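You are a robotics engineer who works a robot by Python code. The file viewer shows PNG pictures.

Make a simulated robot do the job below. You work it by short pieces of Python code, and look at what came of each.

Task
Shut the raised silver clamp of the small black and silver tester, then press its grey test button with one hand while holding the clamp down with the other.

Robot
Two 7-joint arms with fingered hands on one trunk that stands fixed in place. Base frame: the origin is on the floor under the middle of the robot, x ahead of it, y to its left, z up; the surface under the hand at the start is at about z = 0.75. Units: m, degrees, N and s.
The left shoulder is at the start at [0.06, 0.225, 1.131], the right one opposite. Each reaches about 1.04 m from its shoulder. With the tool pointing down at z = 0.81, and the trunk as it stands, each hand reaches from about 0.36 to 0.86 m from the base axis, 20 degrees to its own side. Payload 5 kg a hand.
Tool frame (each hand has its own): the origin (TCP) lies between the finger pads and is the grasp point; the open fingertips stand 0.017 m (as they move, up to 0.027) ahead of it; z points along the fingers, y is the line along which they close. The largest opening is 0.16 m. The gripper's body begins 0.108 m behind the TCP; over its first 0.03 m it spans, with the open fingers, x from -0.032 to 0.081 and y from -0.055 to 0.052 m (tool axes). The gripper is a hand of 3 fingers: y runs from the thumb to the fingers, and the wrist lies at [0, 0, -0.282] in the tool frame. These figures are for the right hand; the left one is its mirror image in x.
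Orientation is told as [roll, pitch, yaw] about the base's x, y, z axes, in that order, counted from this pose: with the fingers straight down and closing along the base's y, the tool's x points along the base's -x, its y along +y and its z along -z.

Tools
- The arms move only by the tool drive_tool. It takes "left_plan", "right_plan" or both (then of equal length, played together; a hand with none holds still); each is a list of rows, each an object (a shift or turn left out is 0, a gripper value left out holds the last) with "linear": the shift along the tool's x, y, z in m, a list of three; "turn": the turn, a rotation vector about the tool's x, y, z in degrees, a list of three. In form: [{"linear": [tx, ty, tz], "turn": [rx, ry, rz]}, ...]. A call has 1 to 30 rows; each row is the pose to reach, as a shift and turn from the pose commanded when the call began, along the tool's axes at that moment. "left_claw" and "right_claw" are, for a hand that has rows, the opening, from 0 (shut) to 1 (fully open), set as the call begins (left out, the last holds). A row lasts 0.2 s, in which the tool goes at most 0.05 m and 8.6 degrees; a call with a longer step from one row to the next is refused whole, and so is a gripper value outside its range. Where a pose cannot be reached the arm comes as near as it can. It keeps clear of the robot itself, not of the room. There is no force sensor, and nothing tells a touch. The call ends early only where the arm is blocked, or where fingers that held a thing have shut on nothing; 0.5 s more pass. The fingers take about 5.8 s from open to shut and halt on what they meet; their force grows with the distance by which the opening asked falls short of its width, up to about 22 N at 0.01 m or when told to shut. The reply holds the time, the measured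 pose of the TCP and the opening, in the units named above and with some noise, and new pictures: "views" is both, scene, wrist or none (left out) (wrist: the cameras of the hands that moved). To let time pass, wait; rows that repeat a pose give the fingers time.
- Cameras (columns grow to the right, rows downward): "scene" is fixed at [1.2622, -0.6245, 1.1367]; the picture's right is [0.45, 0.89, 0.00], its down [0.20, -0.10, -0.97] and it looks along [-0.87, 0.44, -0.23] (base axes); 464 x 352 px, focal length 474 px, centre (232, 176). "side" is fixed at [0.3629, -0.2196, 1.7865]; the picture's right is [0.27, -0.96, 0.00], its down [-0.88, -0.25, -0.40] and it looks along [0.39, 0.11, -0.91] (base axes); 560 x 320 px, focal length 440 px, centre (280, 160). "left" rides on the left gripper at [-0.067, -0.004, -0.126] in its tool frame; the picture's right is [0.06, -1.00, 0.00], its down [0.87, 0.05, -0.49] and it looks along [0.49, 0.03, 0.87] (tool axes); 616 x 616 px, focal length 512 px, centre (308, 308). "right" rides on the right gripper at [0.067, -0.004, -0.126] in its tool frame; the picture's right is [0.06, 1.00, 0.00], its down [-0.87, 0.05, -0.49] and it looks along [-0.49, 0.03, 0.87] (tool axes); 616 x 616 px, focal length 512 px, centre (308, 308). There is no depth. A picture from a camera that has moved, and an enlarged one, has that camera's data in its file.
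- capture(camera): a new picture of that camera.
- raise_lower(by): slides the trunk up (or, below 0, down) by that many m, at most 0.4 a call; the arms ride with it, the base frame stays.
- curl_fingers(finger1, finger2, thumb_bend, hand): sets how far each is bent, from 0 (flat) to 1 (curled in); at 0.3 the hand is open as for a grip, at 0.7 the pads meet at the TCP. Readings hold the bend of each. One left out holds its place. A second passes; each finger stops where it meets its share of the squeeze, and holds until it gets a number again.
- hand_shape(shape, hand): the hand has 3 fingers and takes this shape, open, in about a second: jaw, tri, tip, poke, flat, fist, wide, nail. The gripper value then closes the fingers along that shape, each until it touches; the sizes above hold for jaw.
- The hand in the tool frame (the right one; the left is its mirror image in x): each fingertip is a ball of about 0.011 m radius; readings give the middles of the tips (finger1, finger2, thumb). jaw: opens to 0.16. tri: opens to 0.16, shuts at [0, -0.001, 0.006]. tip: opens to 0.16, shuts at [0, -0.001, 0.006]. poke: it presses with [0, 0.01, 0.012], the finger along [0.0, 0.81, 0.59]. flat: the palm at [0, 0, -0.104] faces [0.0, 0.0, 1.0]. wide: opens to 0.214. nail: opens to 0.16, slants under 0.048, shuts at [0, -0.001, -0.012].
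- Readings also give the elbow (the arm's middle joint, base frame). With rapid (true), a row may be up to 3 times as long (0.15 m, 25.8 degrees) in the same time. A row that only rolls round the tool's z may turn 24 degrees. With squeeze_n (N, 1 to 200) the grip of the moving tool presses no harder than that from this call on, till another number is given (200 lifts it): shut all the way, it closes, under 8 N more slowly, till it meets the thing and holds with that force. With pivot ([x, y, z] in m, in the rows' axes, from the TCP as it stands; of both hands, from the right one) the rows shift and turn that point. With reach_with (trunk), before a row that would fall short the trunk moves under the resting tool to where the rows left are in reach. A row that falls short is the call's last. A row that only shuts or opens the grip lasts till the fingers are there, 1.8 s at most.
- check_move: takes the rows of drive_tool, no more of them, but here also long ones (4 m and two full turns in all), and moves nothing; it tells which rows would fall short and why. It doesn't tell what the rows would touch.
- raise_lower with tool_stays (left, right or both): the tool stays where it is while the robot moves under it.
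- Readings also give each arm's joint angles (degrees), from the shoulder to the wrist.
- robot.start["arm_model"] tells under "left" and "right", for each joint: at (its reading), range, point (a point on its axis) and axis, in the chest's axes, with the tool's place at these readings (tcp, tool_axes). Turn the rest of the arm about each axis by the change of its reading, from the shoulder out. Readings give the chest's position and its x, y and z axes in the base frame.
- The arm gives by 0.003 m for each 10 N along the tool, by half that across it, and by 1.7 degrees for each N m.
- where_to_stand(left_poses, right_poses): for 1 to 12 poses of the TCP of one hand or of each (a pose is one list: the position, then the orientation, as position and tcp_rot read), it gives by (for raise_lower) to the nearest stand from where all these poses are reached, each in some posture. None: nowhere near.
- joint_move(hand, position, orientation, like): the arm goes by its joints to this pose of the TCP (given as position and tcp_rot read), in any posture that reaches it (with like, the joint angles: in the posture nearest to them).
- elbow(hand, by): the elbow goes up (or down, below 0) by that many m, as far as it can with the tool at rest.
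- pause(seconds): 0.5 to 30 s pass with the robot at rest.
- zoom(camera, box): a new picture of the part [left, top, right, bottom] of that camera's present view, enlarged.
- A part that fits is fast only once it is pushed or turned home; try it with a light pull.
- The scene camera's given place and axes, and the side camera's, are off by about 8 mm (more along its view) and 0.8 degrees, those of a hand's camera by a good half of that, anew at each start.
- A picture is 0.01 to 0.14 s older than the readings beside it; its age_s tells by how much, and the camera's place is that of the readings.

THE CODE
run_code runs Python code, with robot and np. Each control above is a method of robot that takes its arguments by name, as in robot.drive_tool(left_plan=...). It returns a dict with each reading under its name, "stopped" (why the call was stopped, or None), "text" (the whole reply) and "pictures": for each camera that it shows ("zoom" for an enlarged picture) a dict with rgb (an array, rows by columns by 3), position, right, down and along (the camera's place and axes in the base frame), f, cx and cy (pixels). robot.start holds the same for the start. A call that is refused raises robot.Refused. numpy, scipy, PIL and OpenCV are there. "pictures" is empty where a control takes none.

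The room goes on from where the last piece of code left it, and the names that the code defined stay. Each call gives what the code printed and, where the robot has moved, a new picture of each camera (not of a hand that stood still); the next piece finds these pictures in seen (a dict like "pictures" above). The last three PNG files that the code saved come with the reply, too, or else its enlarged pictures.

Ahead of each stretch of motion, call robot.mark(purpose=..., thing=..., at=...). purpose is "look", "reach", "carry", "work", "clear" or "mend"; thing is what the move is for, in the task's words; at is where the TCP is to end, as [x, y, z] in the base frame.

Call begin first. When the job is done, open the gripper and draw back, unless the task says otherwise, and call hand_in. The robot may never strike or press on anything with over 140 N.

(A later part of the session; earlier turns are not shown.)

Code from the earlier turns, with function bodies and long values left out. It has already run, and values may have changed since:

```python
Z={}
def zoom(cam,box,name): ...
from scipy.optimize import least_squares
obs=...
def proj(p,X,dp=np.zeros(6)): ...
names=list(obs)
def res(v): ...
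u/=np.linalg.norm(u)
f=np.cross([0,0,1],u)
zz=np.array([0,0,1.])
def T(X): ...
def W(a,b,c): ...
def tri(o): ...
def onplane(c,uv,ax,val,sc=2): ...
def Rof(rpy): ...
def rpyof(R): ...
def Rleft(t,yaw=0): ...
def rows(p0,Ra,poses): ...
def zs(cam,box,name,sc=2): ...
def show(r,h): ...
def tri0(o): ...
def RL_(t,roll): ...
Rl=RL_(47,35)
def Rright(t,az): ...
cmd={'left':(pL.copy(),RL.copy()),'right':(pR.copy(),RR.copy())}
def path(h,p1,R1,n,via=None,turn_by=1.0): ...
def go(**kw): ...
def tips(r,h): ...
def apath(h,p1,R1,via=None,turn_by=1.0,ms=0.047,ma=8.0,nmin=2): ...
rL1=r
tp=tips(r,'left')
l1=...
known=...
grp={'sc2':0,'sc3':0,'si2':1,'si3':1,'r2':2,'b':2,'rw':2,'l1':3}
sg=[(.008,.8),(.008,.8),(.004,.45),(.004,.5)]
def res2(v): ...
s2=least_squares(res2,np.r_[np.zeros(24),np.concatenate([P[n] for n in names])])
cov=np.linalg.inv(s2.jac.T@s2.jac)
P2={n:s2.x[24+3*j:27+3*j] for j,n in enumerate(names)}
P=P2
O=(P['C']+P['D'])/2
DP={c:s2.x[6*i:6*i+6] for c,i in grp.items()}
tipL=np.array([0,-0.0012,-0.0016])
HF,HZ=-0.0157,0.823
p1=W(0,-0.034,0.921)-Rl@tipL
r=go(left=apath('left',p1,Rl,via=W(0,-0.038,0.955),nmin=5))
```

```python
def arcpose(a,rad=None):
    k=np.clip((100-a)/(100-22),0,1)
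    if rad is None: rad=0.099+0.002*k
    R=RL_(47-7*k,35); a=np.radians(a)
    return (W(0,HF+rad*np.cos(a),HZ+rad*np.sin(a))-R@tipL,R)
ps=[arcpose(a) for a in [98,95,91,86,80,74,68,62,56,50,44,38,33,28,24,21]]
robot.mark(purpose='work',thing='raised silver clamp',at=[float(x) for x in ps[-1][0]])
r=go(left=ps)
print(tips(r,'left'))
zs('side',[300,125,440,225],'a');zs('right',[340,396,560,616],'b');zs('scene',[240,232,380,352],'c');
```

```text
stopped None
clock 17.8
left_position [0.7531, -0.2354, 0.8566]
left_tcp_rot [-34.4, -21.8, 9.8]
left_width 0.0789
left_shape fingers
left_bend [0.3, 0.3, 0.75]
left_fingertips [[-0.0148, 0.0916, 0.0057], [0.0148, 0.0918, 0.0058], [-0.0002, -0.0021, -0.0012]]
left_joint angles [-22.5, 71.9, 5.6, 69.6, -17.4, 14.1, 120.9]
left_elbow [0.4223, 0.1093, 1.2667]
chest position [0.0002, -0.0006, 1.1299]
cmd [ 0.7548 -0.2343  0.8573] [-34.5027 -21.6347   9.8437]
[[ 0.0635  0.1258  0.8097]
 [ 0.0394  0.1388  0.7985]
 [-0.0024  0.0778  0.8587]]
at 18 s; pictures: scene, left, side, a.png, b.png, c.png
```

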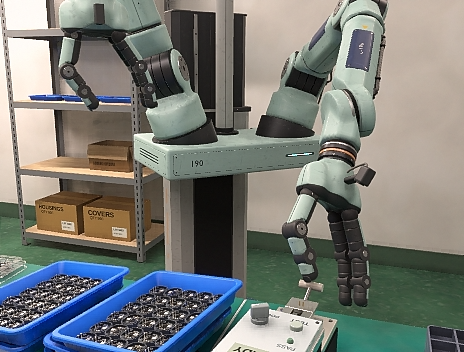

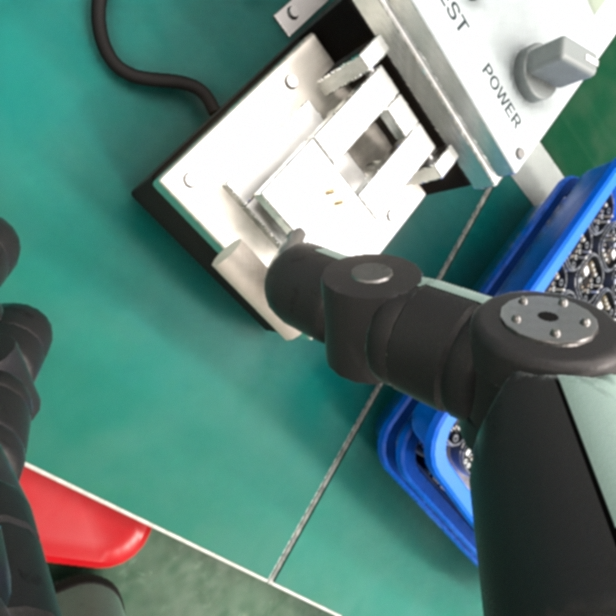

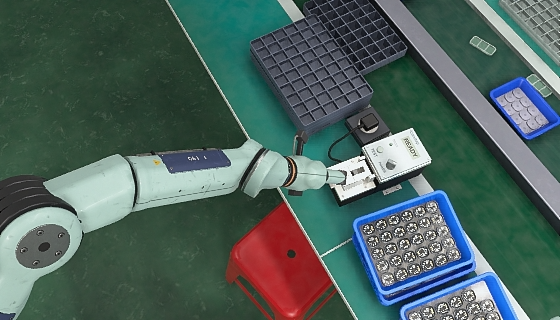

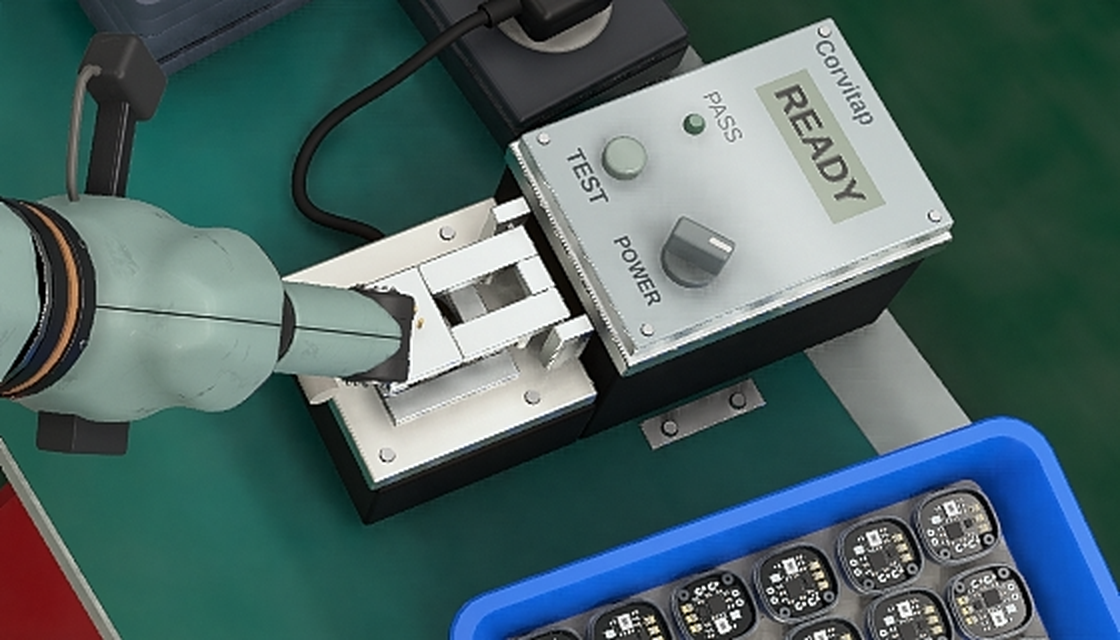

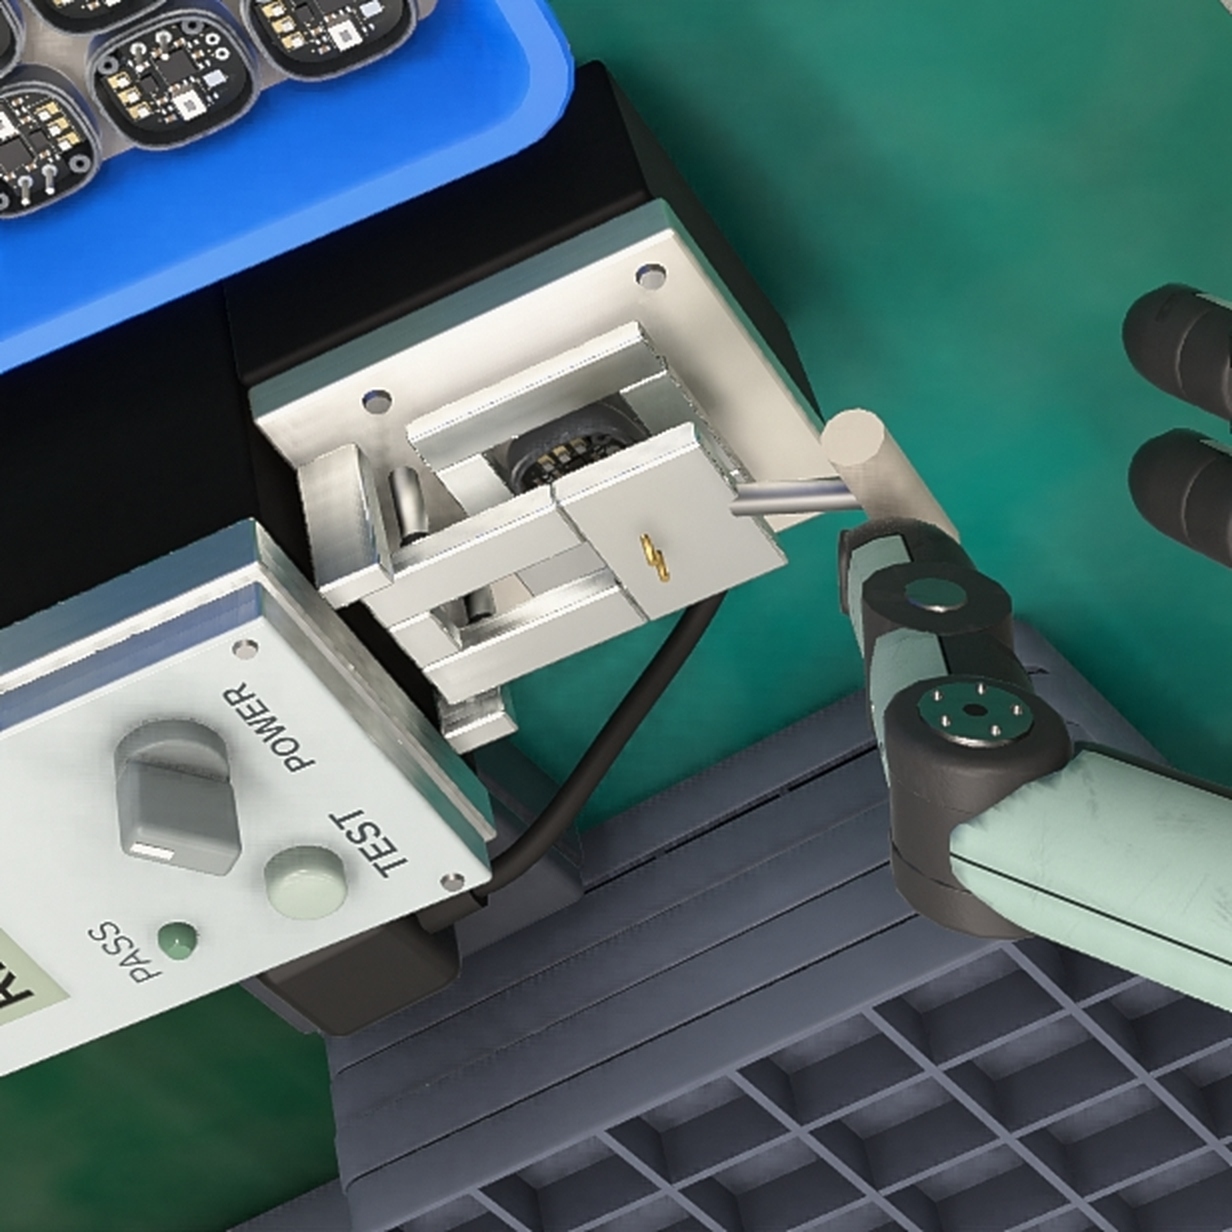

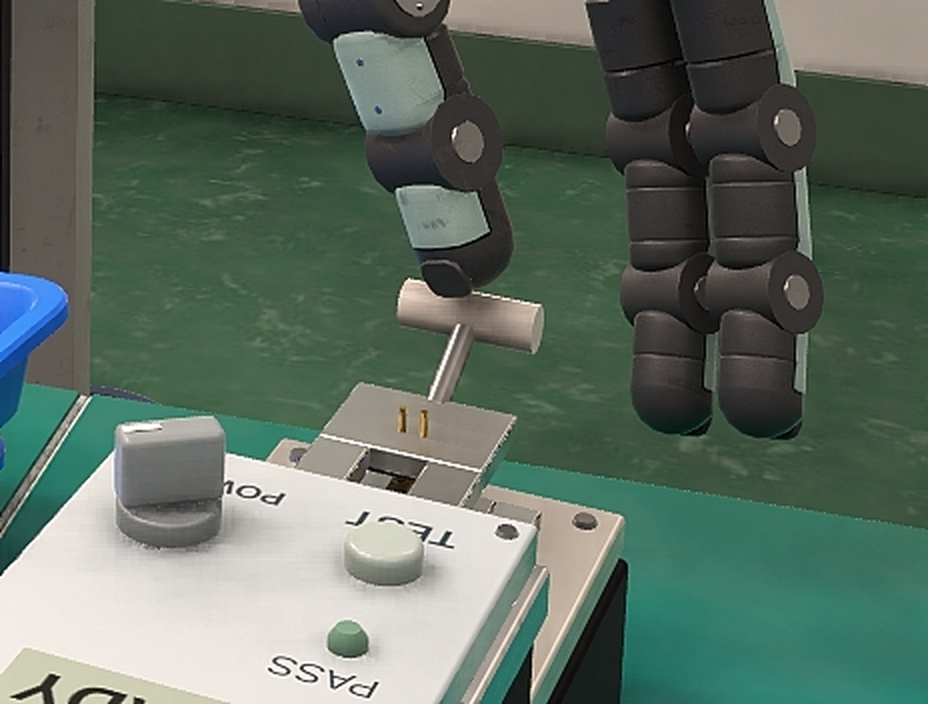

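```python
DP['c']=DP['sc2'];DP['a']=DP['si2']
print('handle R end',onplane('b',(853,437),0,-0.0174))
print('handle L end',onplane('c',(537,329),0,0.0169))
print('plate top tip',onplane('b',(697,443),0,-0.0193),tri({'b':(697,443),'c':(360,382)}),tri({'b':(785,564),'c':(516,416)}))
print('joint',onplane('b',(555,502),0,-0.0193),'near hinge',onplane('b',(395,569),0,-0.0193))
Rr=Rright(30,38); tipR=np.array(r['right_fingertips'][2]); print(tipR)
btn=P['btn']; print(btn)
preR=btn+[0,0,0.011+0.025]-Rr@tipR
psR=apath('right',preR,Rr,via=W(-0.03,-0.09,1.06),turn_by=0.9)
print(len(psR)); print(robot.check_move(right_plan=rows(*cmd['right'],psR))['text'])
for p,R in psR: print(T(p+R@tipR),T(p+R@np.array([0.015,0.09,0.006])),T(p+R@np.array([0.081,0,-0.126])))
```

```text
handle R end [-0.0174  0.0814  0.8393]
handle L end [0.0169 0.0843 0.8372]
plate top tip [-0.0193  0.0543  0.8282] (array([-0.019 ,  0.0544,  0.8281]), np.float64(0.5)) (array([0.02  , 0.0542, 0.8284]), np.float64(0.2))
joint [-0.0193  0.0248  0.8275] near hinge [-0.0193 -0.0096  0.8267]
[-0.0008 -0.0118  0.0051]
[ 0.8549 -0.3275  0.8533]
20
every row is in reach
right fingertips at the last pose, as now bent (base frame): [[0.914, -0.26, 0.94], [0.933, -0.283, 0.94], [0.854, -0.326, 0.89]]
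[-0.408   0.102   1.0859] [-0.357   0.1916  1.0854] [-0.4653  0.1618  1.2169]
[-0.3946  0.0948  1.0845] [-0.3419  0.1834  1.085 ] [-0.452   0.155   1.2153]
[-0.3729  0.0834  1.0821] [-0.3177  0.1704  1.0842] [-0.4307  0.1442  1.2124]
[-0.3443  0.0685  1.0785] [-0.2857  0.1531  1.0828] [-0.4025  0.1302  1.2082]
[-0.3101  0.051   1.0734] [-0.2476  0.1326  1.0805] [-0.3688  0.114   1.2023]
[-0.2722  0.0322  1.0666] [-0.2053  0.1098  1.0769] [-0.3313  0.0966  1.1946]
[-0.2323  0.0132  1.0578] [-0.1609  0.086   1.072 ] [-0.2917  0.0792  1.1848]
[-0.1922 -0.0051  1.047 ] [-0.1164  0.0622  1.0654] [-0.2517  0.0629  1.173 ]
[-0.1535 -0.0215  1.0342] [-0.0737  0.0395  1.0571] [-0.213   0.0484  1.1591]
[-0.1176 -0.0355  1.0195] [-0.0344  0.0188  1.0471] [-0.1769  0.0364  1.1434]
[-0.0854 -0.0465  1.0033] [0.0004 0.0006 1.0354] [-0.1443  0.0274  1.1261]
[-0.0577 -0.0545  0.9859] [ 0.0299 -0.0145  1.0225] [-0.116   0.0214  1.1078]
[-0.0347 -0.0594  0.9681] [ 0.054  -0.0265  1.0088] [-0.0923  0.0183  1.0892]
[-0.0164 -0.0618  0.9504] [ 0.0727 -0.0355  0.9949] [-0.0732  0.0175  1.0708]
[-0.0024 -0.0622  0.9337] [ 0.0866 -0.0418  0.9814] [-0.0584  0.0186  1.0536]
[ 0.0078 -0.0612  0.9188] [ 0.0964 -0.0454  0.9689] [-0.0474  0.0207  1.0382]
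[ 0.0147 -0.0598  0.9064] [ 0.1033 -0.0441  0.9565] [-0.0406  0.022   1.0259]
[ 0.019  -0.0584  0.8971] [ 0.1076 -0.0426  0.9472] [-0.0363  0.0235  1.0165]
[ 0.0214 -0.0572  0.8913] [ 0.11   -0.0415  0.9414] [-0.0339  0.0246  1.0107]
[ 0.0221 -0.0568  0.8893] [ 0.1107 -0.0411  0.9394] [-0.0331  0.025   1.0088]
at 18 s; pictures: scene, side
```

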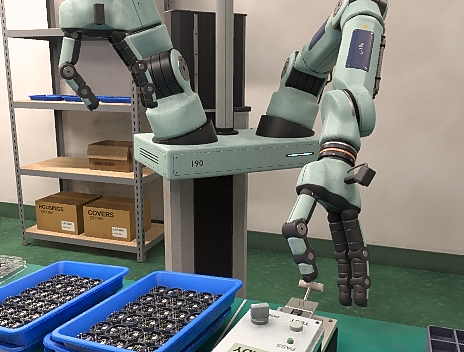

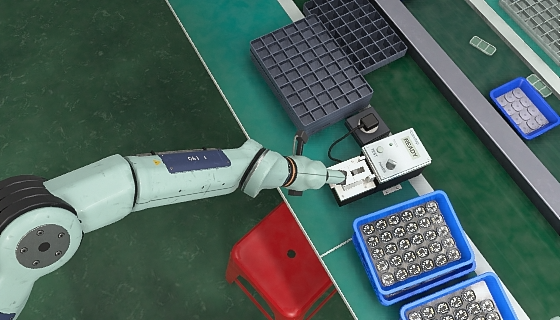

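```python
p0,Rh=cmd['left']; hold=p0+0.001*u+0.0025*f-0.0065*zz
robot.mark(purpose='work',thing='silver clamp',at=[float(x) for x in hold])
r=go(left=path('left',hold,Rh,3))
print(tips(r,'left'))
zs('side',[300,125,440,225],'a');zs('right',[340,396,560,616],'b');zs('scene',[240,232,380,352],'c');
```

```text
stopped None
clock 18.8
left_position [0.7529, -0.2324, 0.8523]
left_tcp_rot [-34.7, -21.7, 9.9]
left_width 0.0789
left_shape fingers
left_bend [0.3, 0.3, 0.75]
left_fingertips [[-0.0148, 0.0916, 0.0057], [0.0148, 0.0918, 0.0058], [-0.0002, -0.0021, -0.0012]]
left_joint angles [-22.2, 72.1, 5.6, 69.9, -17.2, 13.3, 120.9]
left_elbow [0.4265, 0.1115, 1.2627]
chest position [0.0, -0.0004, 1.1299]
cmd [ 0.754  -0.2317  0.8508] [-34.5027 -21.6347   9.8437]
[[ 0.065   0.1281  0.805 ]
 [ 0.0409  0.1411  0.7938]
 [-0.0007  0.0803  0.8544]]
at 19 s; pictures: scene, left, side, a.png, b.png, c.png
```

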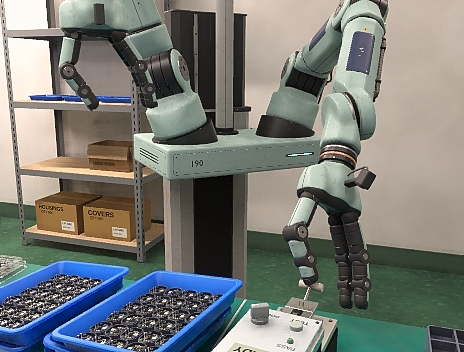

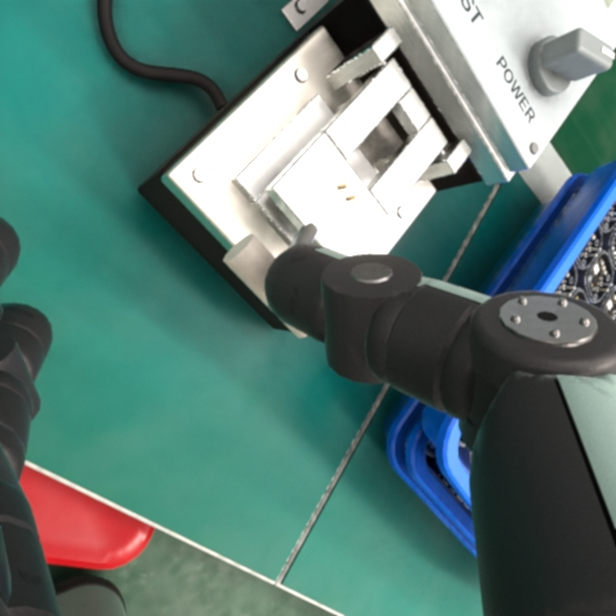

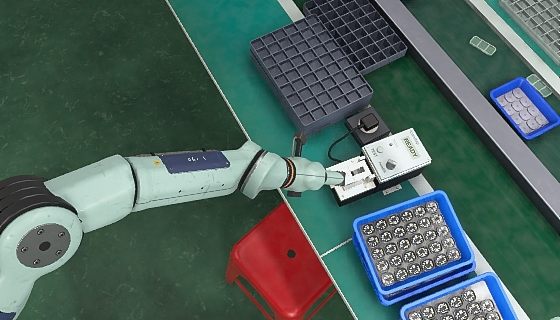

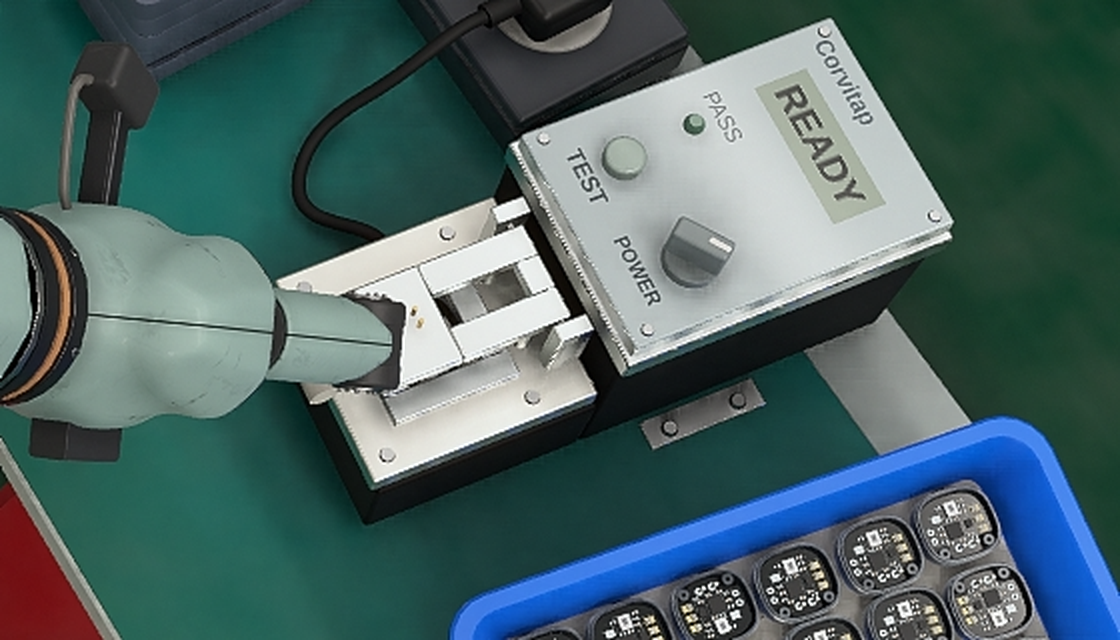

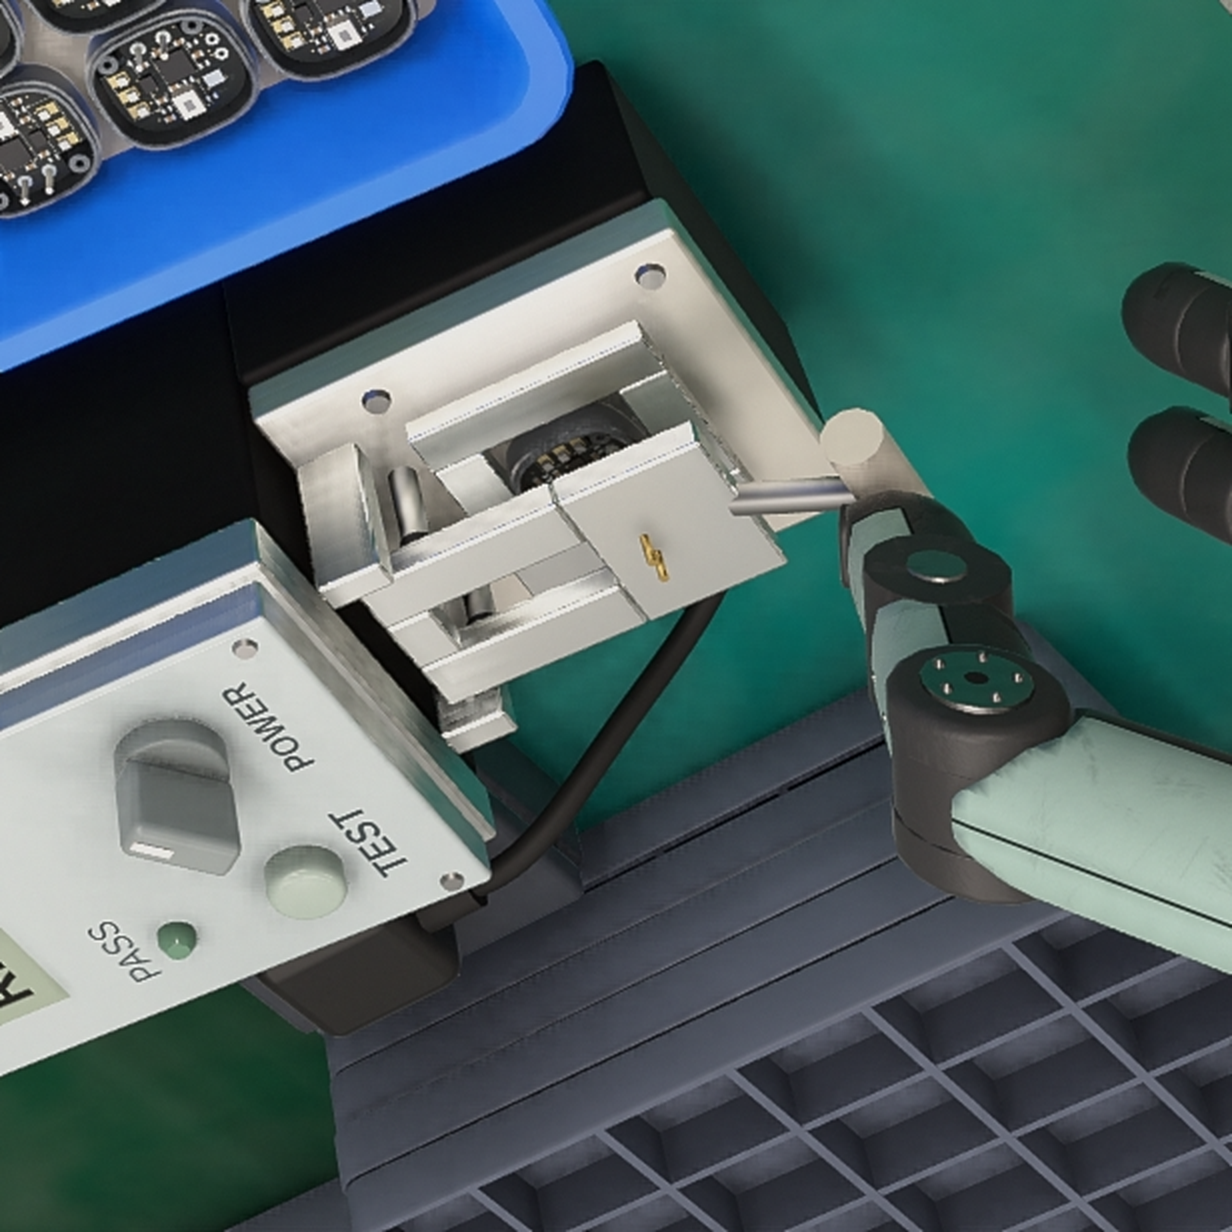

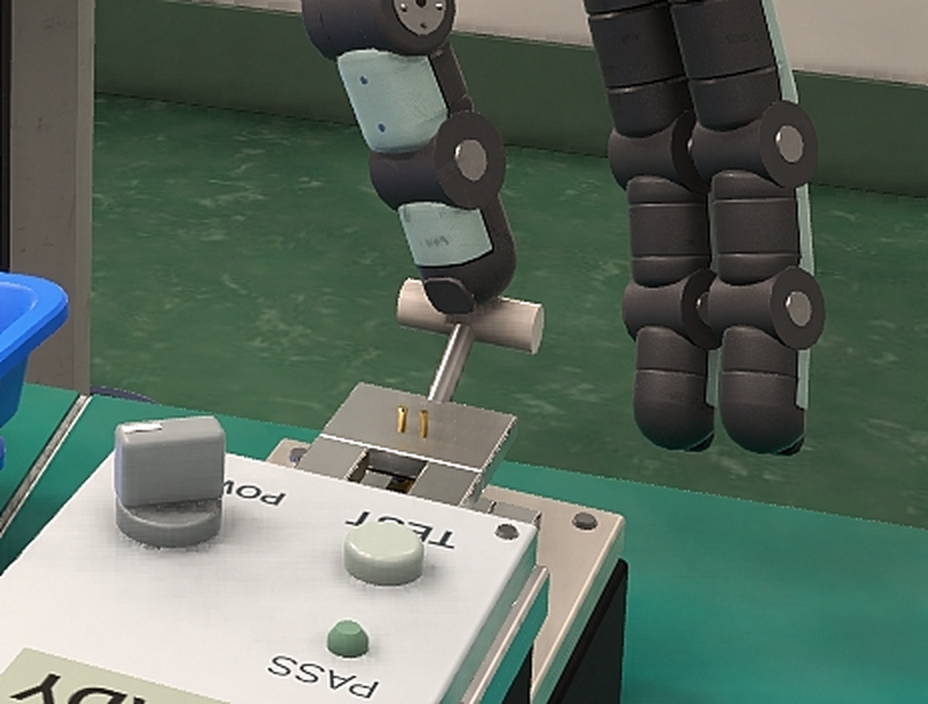

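```python
preR=btn+[0,0,0.012+0.018]-Rr@tipR
psR=apath('right',preR,Rr,via=W(-0.03,-0.09,1.06),turn_by=0.9)
hold2=hold-0.002*zz+0.0005*f
robot.mark(purpose='reach',thing='grey test button',at=[float(x) for x in preR])
r=go(left=path('left',hold2,Rh,len(psR)),right=psR)
print(tips(r,'left'));print(tips(r,'right'),T(btn))
zs('side',[300,125,440,225],'a');zs('right',[130,130,480,480],'b');zs('scene',[240,232,380,352],'c');
```

```text
stopped None
clock 23.4
left_position [0.7532, -0.2316, 0.8495]
left_tcp_rot [-34.5, -21.7, 9.8]
left_width 0.083
left_shape fingers
left_bend [0.3, 0.3, 0.76]
left_fingertips [[-0.0148, 0.0916, 0.0057], [0.0148, 0.0918, 0.0058], [0.0007, -0.0059, -0.003]]
left_joint angles [-22.1, 72.3, 5.5, 70.1, -17.0, 13.1, 120.8]
left_elbow [0.426, 0.1106, 1.2611]
chest position [0.0004, -0.001, 1.131]
cmd [ 0.7537 -0.2313  0.8488] [-34.5027 -21.6347   9.8437]
stopped None
clock 23.4
right_position [0.8593, -0.3197, 0.8932]
right_tcp_rot [29.8, -0.3, -51.8]
right_width 0.0886
right_shape fingers
right_bend [0.3, 0.3, 0.7]
right_fingertips [[0.015, 0.09, 0.0057], [-0.0151, 0.0893, 0.0058], [-0.0008, -0.0118, 0.0051]]
right_joint angles [20.4, 60.7, 16.2, 52.4, -26.4, 53.0, -64.6]
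right_elbow [0.4108, -0.3932, 1.2435]
chest position [0.0004, -0.001, 1.131]
cmd [ 0.8605 -0.3221  0.8936] [ 30.   0. -52.]
[[ 0.0658  0.1286  0.8024]
 [ 0.0417  0.1417  0.7913]
 [-0.0029  0.0799  0.8546]]
[[ 0.1112 -0.038   0.9329]
 [ 0.1108 -0.0681  0.9326]
 [ 0.0226 -0.0543  0.8829]] [ 0.0221 -0.0568  0.8533]
at 23 s; pictures: scene, right, left, side, a.png, b.png, c.png
```

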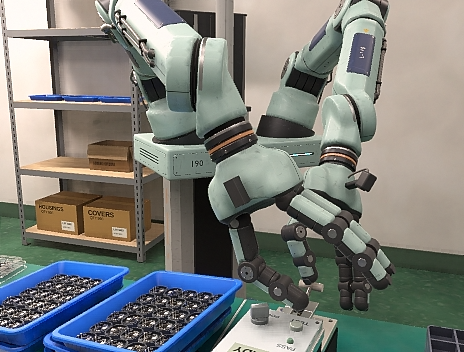

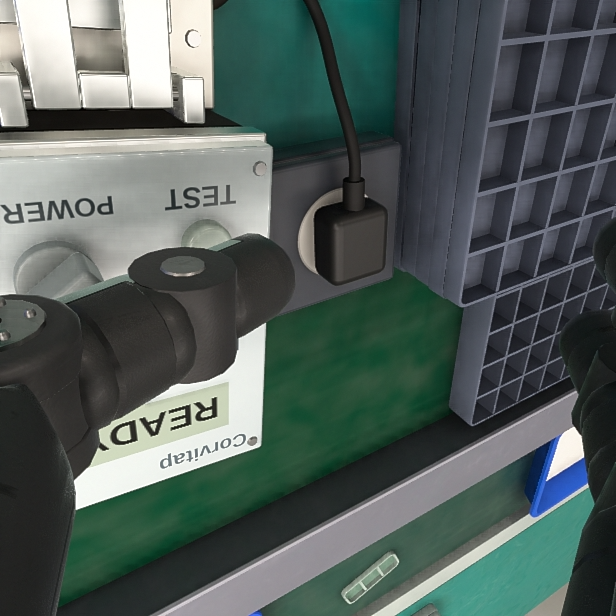

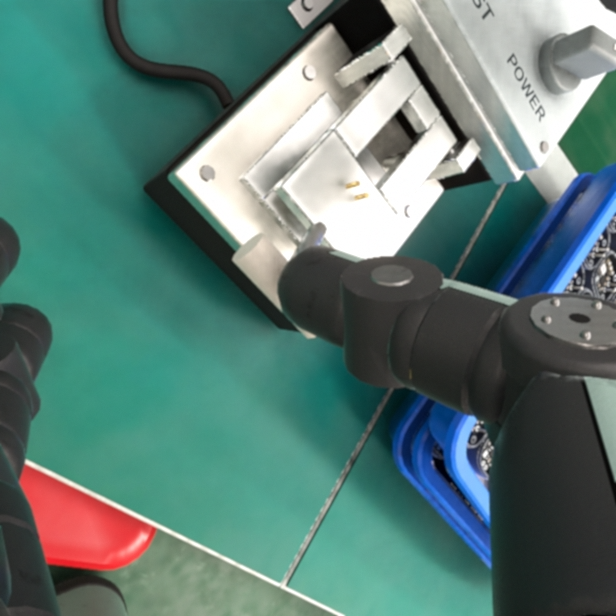

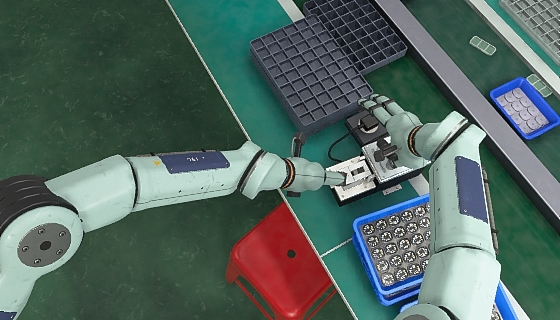

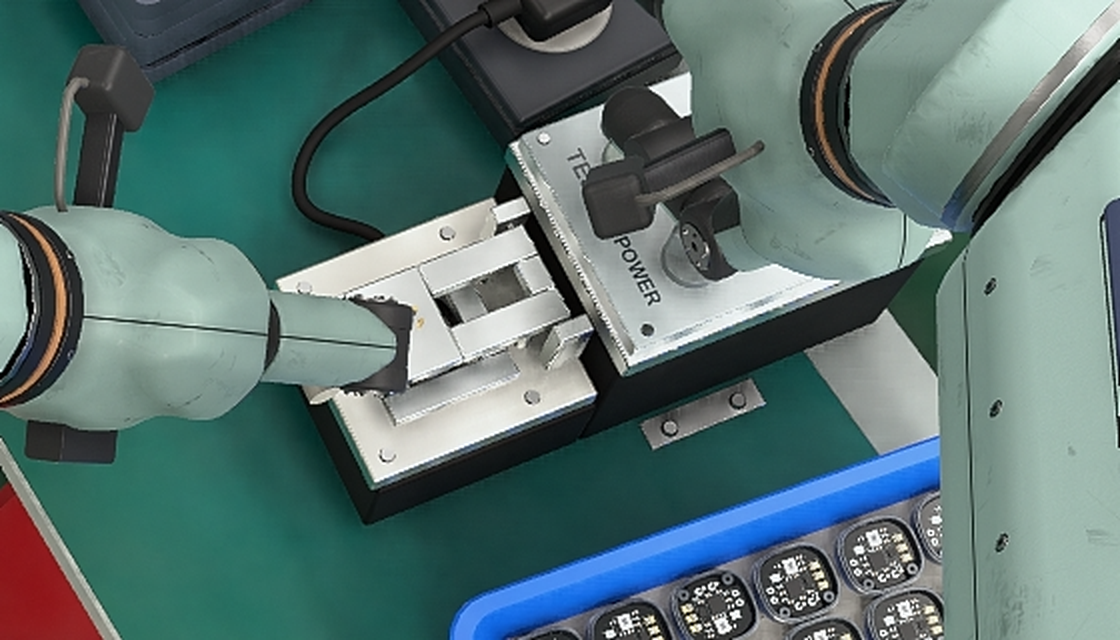

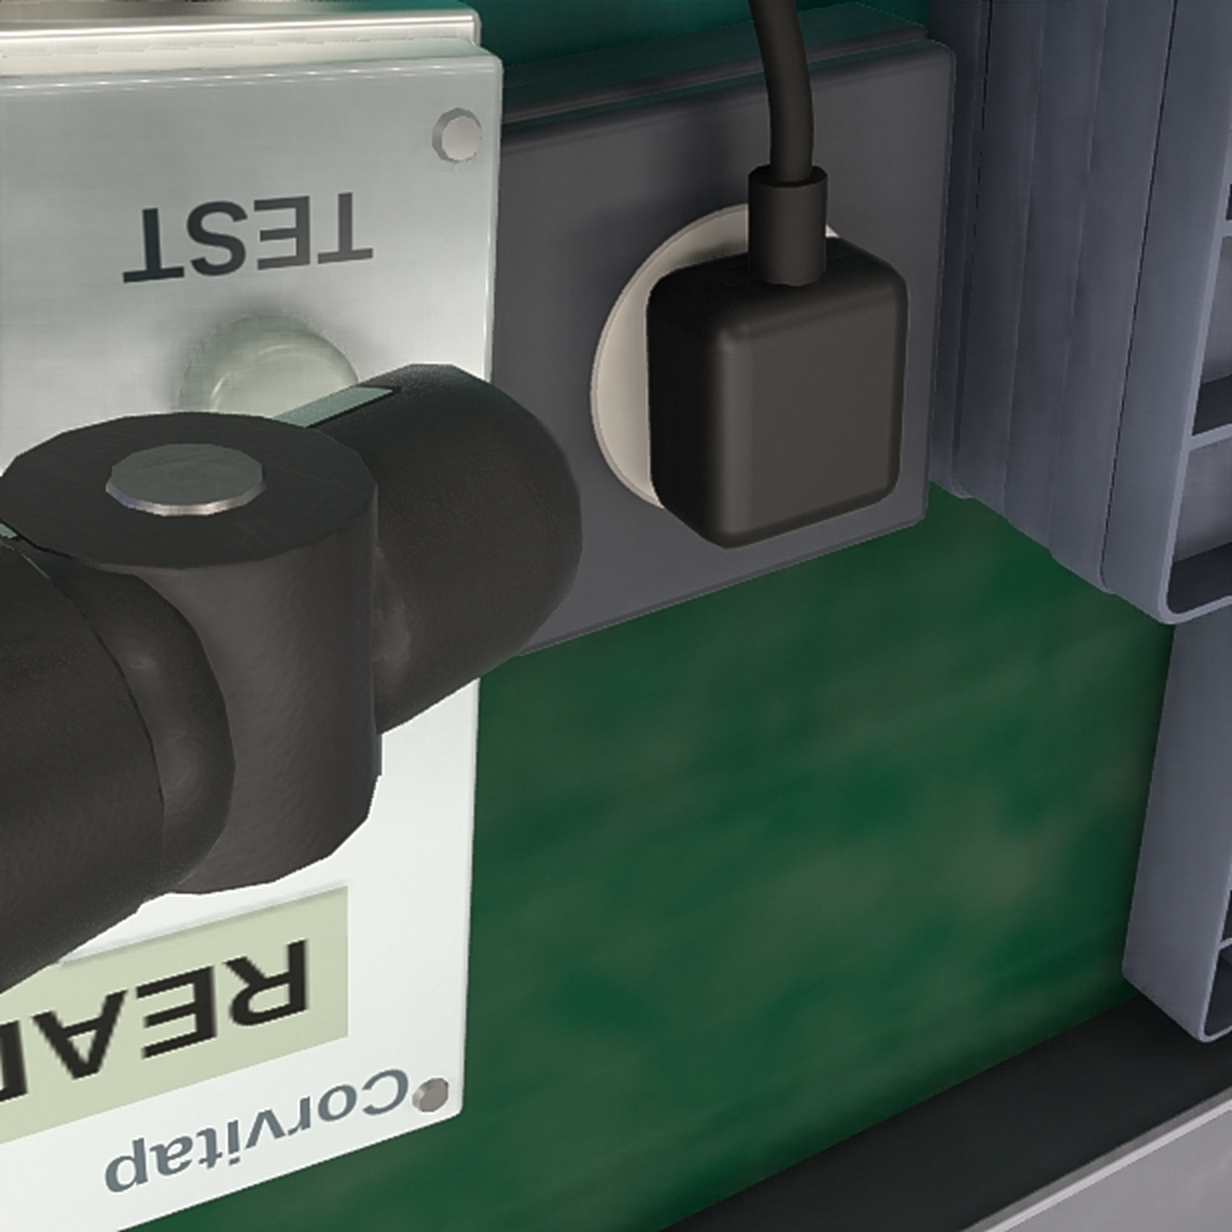

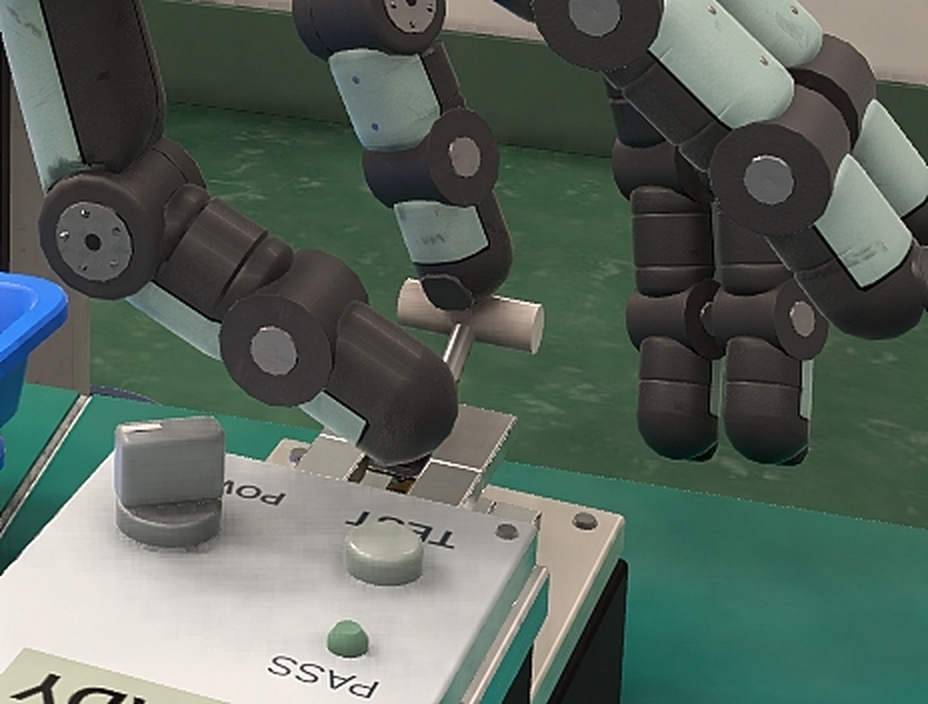

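```python
tipO=np.array([0.0002,-0.0915,0.005])
for t,az in [(34,30),(36,30),(38,30),(36,38),(38,38),(34,22)]:
    R=Rright(t,az); d=np.array([np.cos(np.radians(az)),np.sin(np.radians(az)),0])
    ps=[(btn+0.004*d+[0,0,h]-R@tipO,R) for h in (0.03,0.015,0.004)]
    print(t,az,np.linalg.norm(ps[0][0]-0.282*R[:,2]-[0.06,-0.225,1.131]),robot.check_move(right_plan=rows(*cmd['right'],ps))['text'])
```

```text
34 30 0.7403380896454592 every row is in reach
right fingertips at the last pose, as now bent (base frame): [[0.981, -0.236, 0.958], [0.996, -0.262, 0.958], [0.915, -0.292, 0.902]]
36 30 0.7326515441693409 every row is in reach
right fingertips at the last pose, as now bent (base frame): [[0.978, -0.238, 0.964], [0.993, -0.264, 0.964], [0.913, -0.293, 0.905]]
38 30 0.7251045333209816 every row is in reach
right fingertips at the last pose, as now bent (base frame): [[0.974, -0.24, 0.969], [0.99, -0.266, 0.969], [0.912, -0.294, 0.907]]
36 38 0.7417598737148634 every row is in reach
right fingertips at the last pose, as now bent (base frame): [[0.964, -0.222, 0.964], [0.983, -0.245, 0.964], [0.908, -0.285, 0.904]]
38 38 0.7353040228148194 every row is in reach
right fingertips at the last pose, as now bent (base frame): [[0.961, -0.224, 0.969], [0.98, -0.248, 0.969], [0.907, -0.286, 0.907]]
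34 22 0.7335873148166764 every row is in reach
right fingertips at the last pose, as now bent (base frame): [[0.992, -0.255, 0.958], [1.004, -0.282, 0.958], [0.919, -0.301, 0.902]]
at 23 s; pictures: scene, side
```

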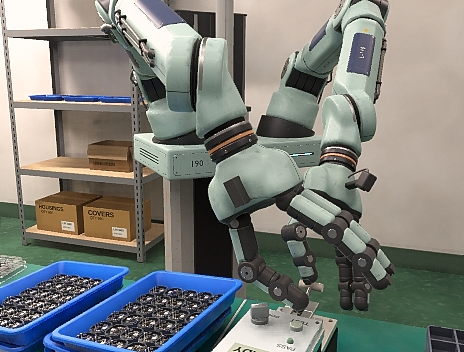

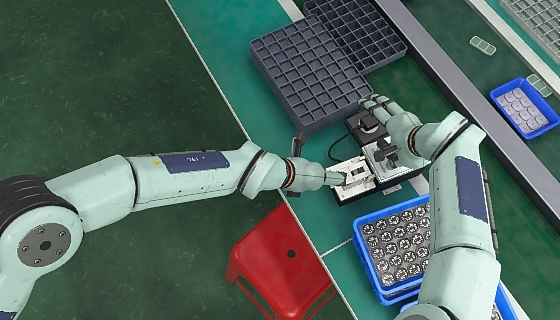

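```python
Rr=Rright(34,30); d=np.array([np.cos(np.radians(30)),np.sin(np.radians(30)),0])
preR=btn+0.004*d+[0,0,0.03]-Rr@tipO
robot.mark(purpose='mend',thing='grey test button',at=[float(x) for x in preR])
r=go(right=apath('right',preR,Rr,nmin=5))
r=robot.hand_shape(shape='jaw',hand='right'); show(r,'right')
print(tips(r,'left'),r['left_fingertips']);print(tips(r,'right'),T(btn))
zs('side',[300,125,440,225],'a');zs('left',[150,130,450,430],'b');zs('scene',[240,232,380,352],'c');
```

```text
stopped None
clock 24.9
right_position [0.9204, -0.2876, 0.9399]
right_tcp_rot [33.9, -0.2, -60.0]
right_width 0.0886
right_shape fingers
right_bend [0.3, 0.3, 0.7]
right_fingertips [[0.015, 0.09, 0.0057], [-0.0151, 0.0893, 0.0058], [-0.0008, -0.0118, 0.0051]]
right_joint angles [13.5, 65.4, 13.6, 38.8, -26.1, 55.8, -55.7]
right_elbow [0.435, -0.3452, 1.2274]
chest position [0.0001, -0.0009, 1.1312]
cmd [ 0.9218 -0.2891  0.9386] [ 34.   0. -60.]
stopped None
clock 25.8
right_position [0.9193, -0.2873, 0.9398]
right_tcp_rot [34.1, -0.2, -59.8]
right_width 0.1109
right_shape jaw
right_bend [0.41, 0.41, 0.43]
right_fingertips [[0.0146, 0.07, 0.0065], [-0.015, 0.0698, 0.0076], [-0.0002, -0.0708, 0.0046]]
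right_joint angles [13.5, 65.3, 13.6, 39.1, -26.1, 55.5, -55.7]
right_elbow [0.432, -0.3487, 1.229]
chest position [0.0004, -0.0009, 1.131]
[[ 0.0641  0.1281  0.8031]
 [ 0.04    0.1412  0.792 ]
 [-0.0028  0.0805  0.8549]] [[-0.0148, 0.0916, 0.0057], [0.0148, 0.0918, 0.0058], [0.0, -0.004, -0.0033]]
[[ 0.1606 -0.0587  0.9736]
 [ 0.157  -0.0881  0.9727]
 [ 0.042  -0.0575  0.8963]] [ 0.0221 -0.0568  0.8533]
at 26 s; pictures: scene, right, left, side, a.png, b.png, c.png
```

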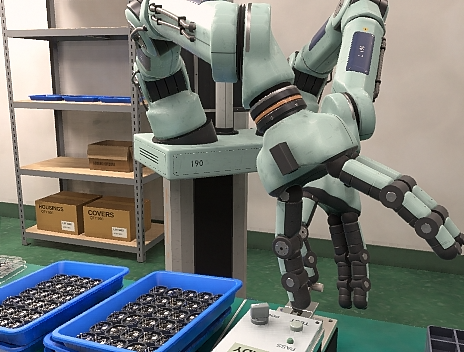

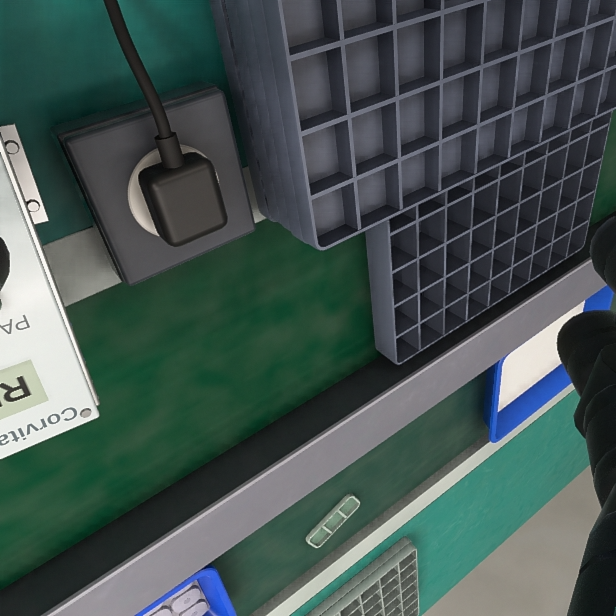

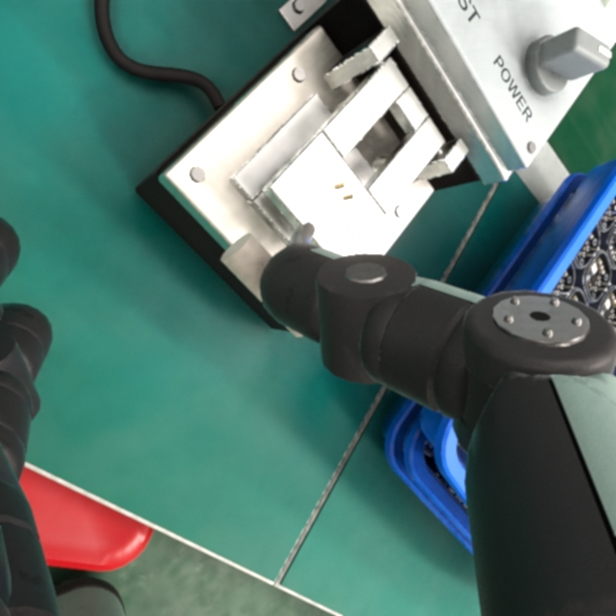

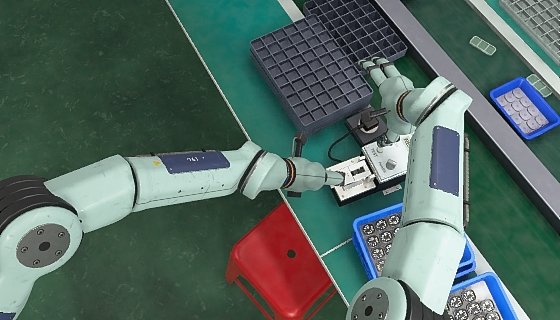

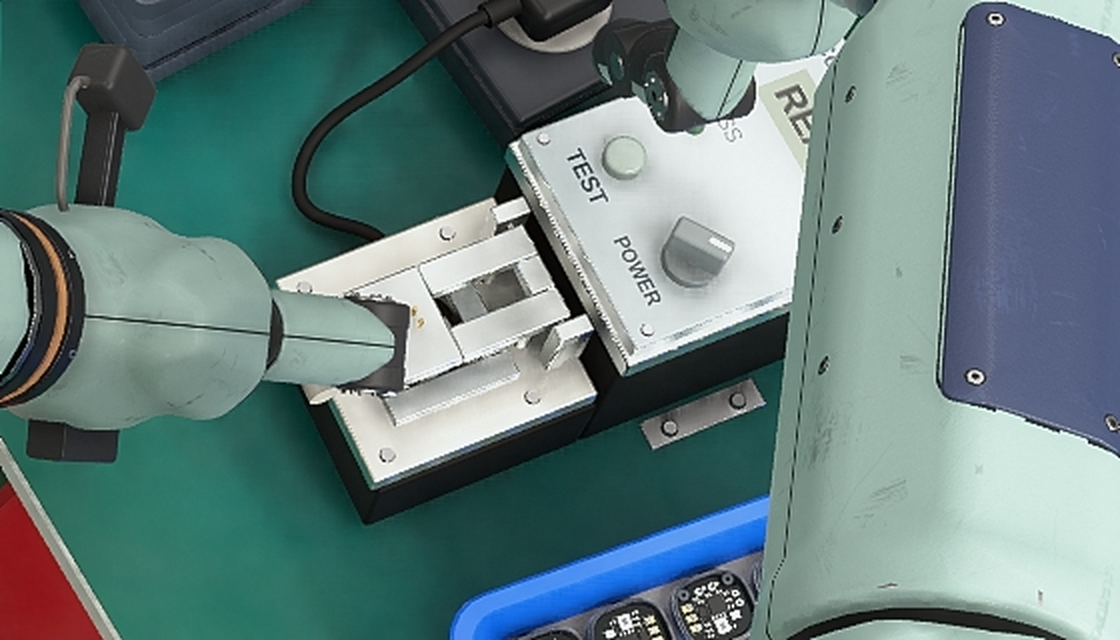

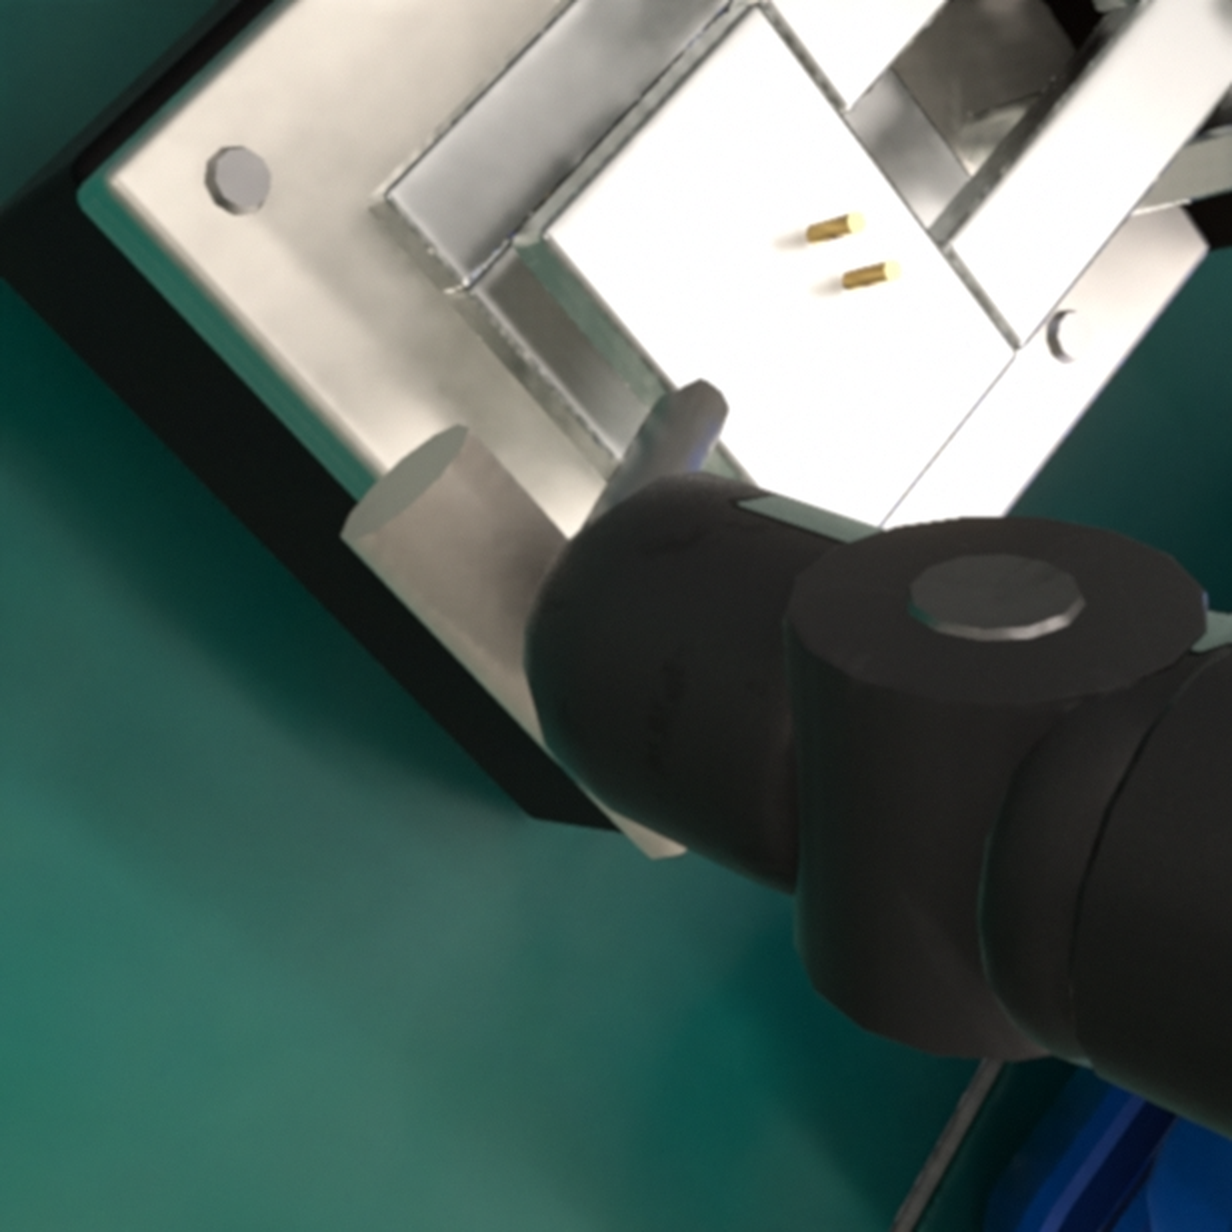

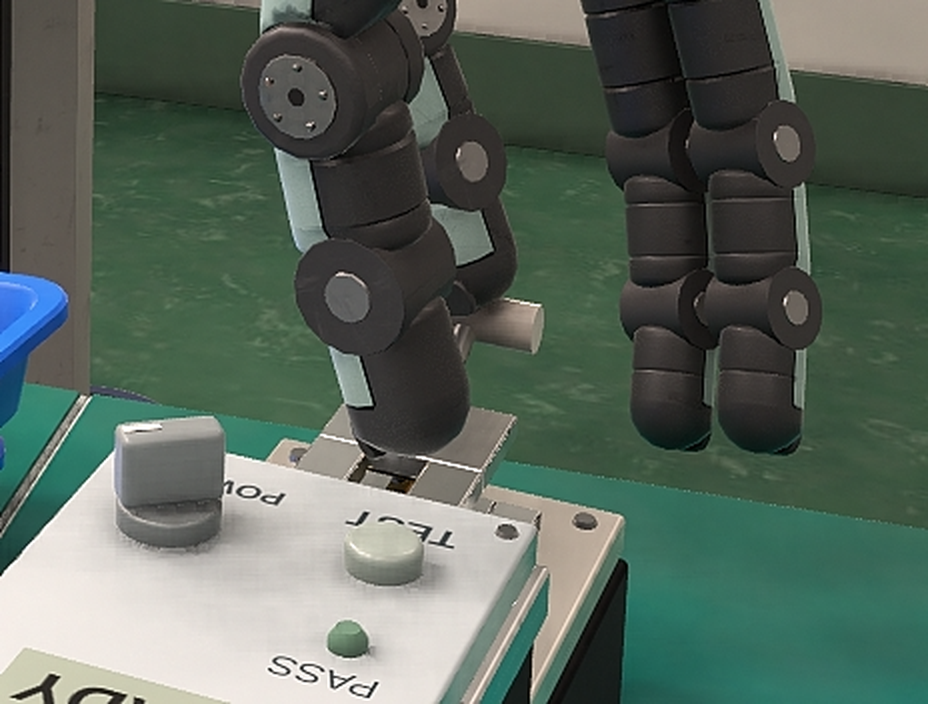

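```python
zs('side',[350,120,420,180],'a');zs('scene',[250,262,350,352],'c')
for h in (0,0.03):
    X=btn+[0,0,h]+(0.004*d if h else 0); print(h,2*proj(Z['a'],X,DP['si2']),2*proj(Z['c'],X,DP['sc2']))
print(robot.check_move(right_plan=[{'linear':[0,0,0]}],left_plan=[{'linear':[0,0,0]}])['text'], btn)
```

```text
0 [508.2553 312.6203] [436.6865 490.8908]
0.03 [531.6873 236.2525] [469.5131 315.4051]
every row is in reach
left fingertips at the last pose, as now bent (base frame): [[0.775, -0.155, 0.802], [0.747, -0.16, 0.791], [0.753, -0.232, 0.849]]
right fingertips at the last pose, as now bent (base frame): [[0.981, -0.236, 0.984], [0.996, -0.262, 0.984], [0.858, -0.325, 0.884]] [ 0.8549 -0.3275  0.8533]
at 26 s; pictures: scene, side, a.png, c.png
```

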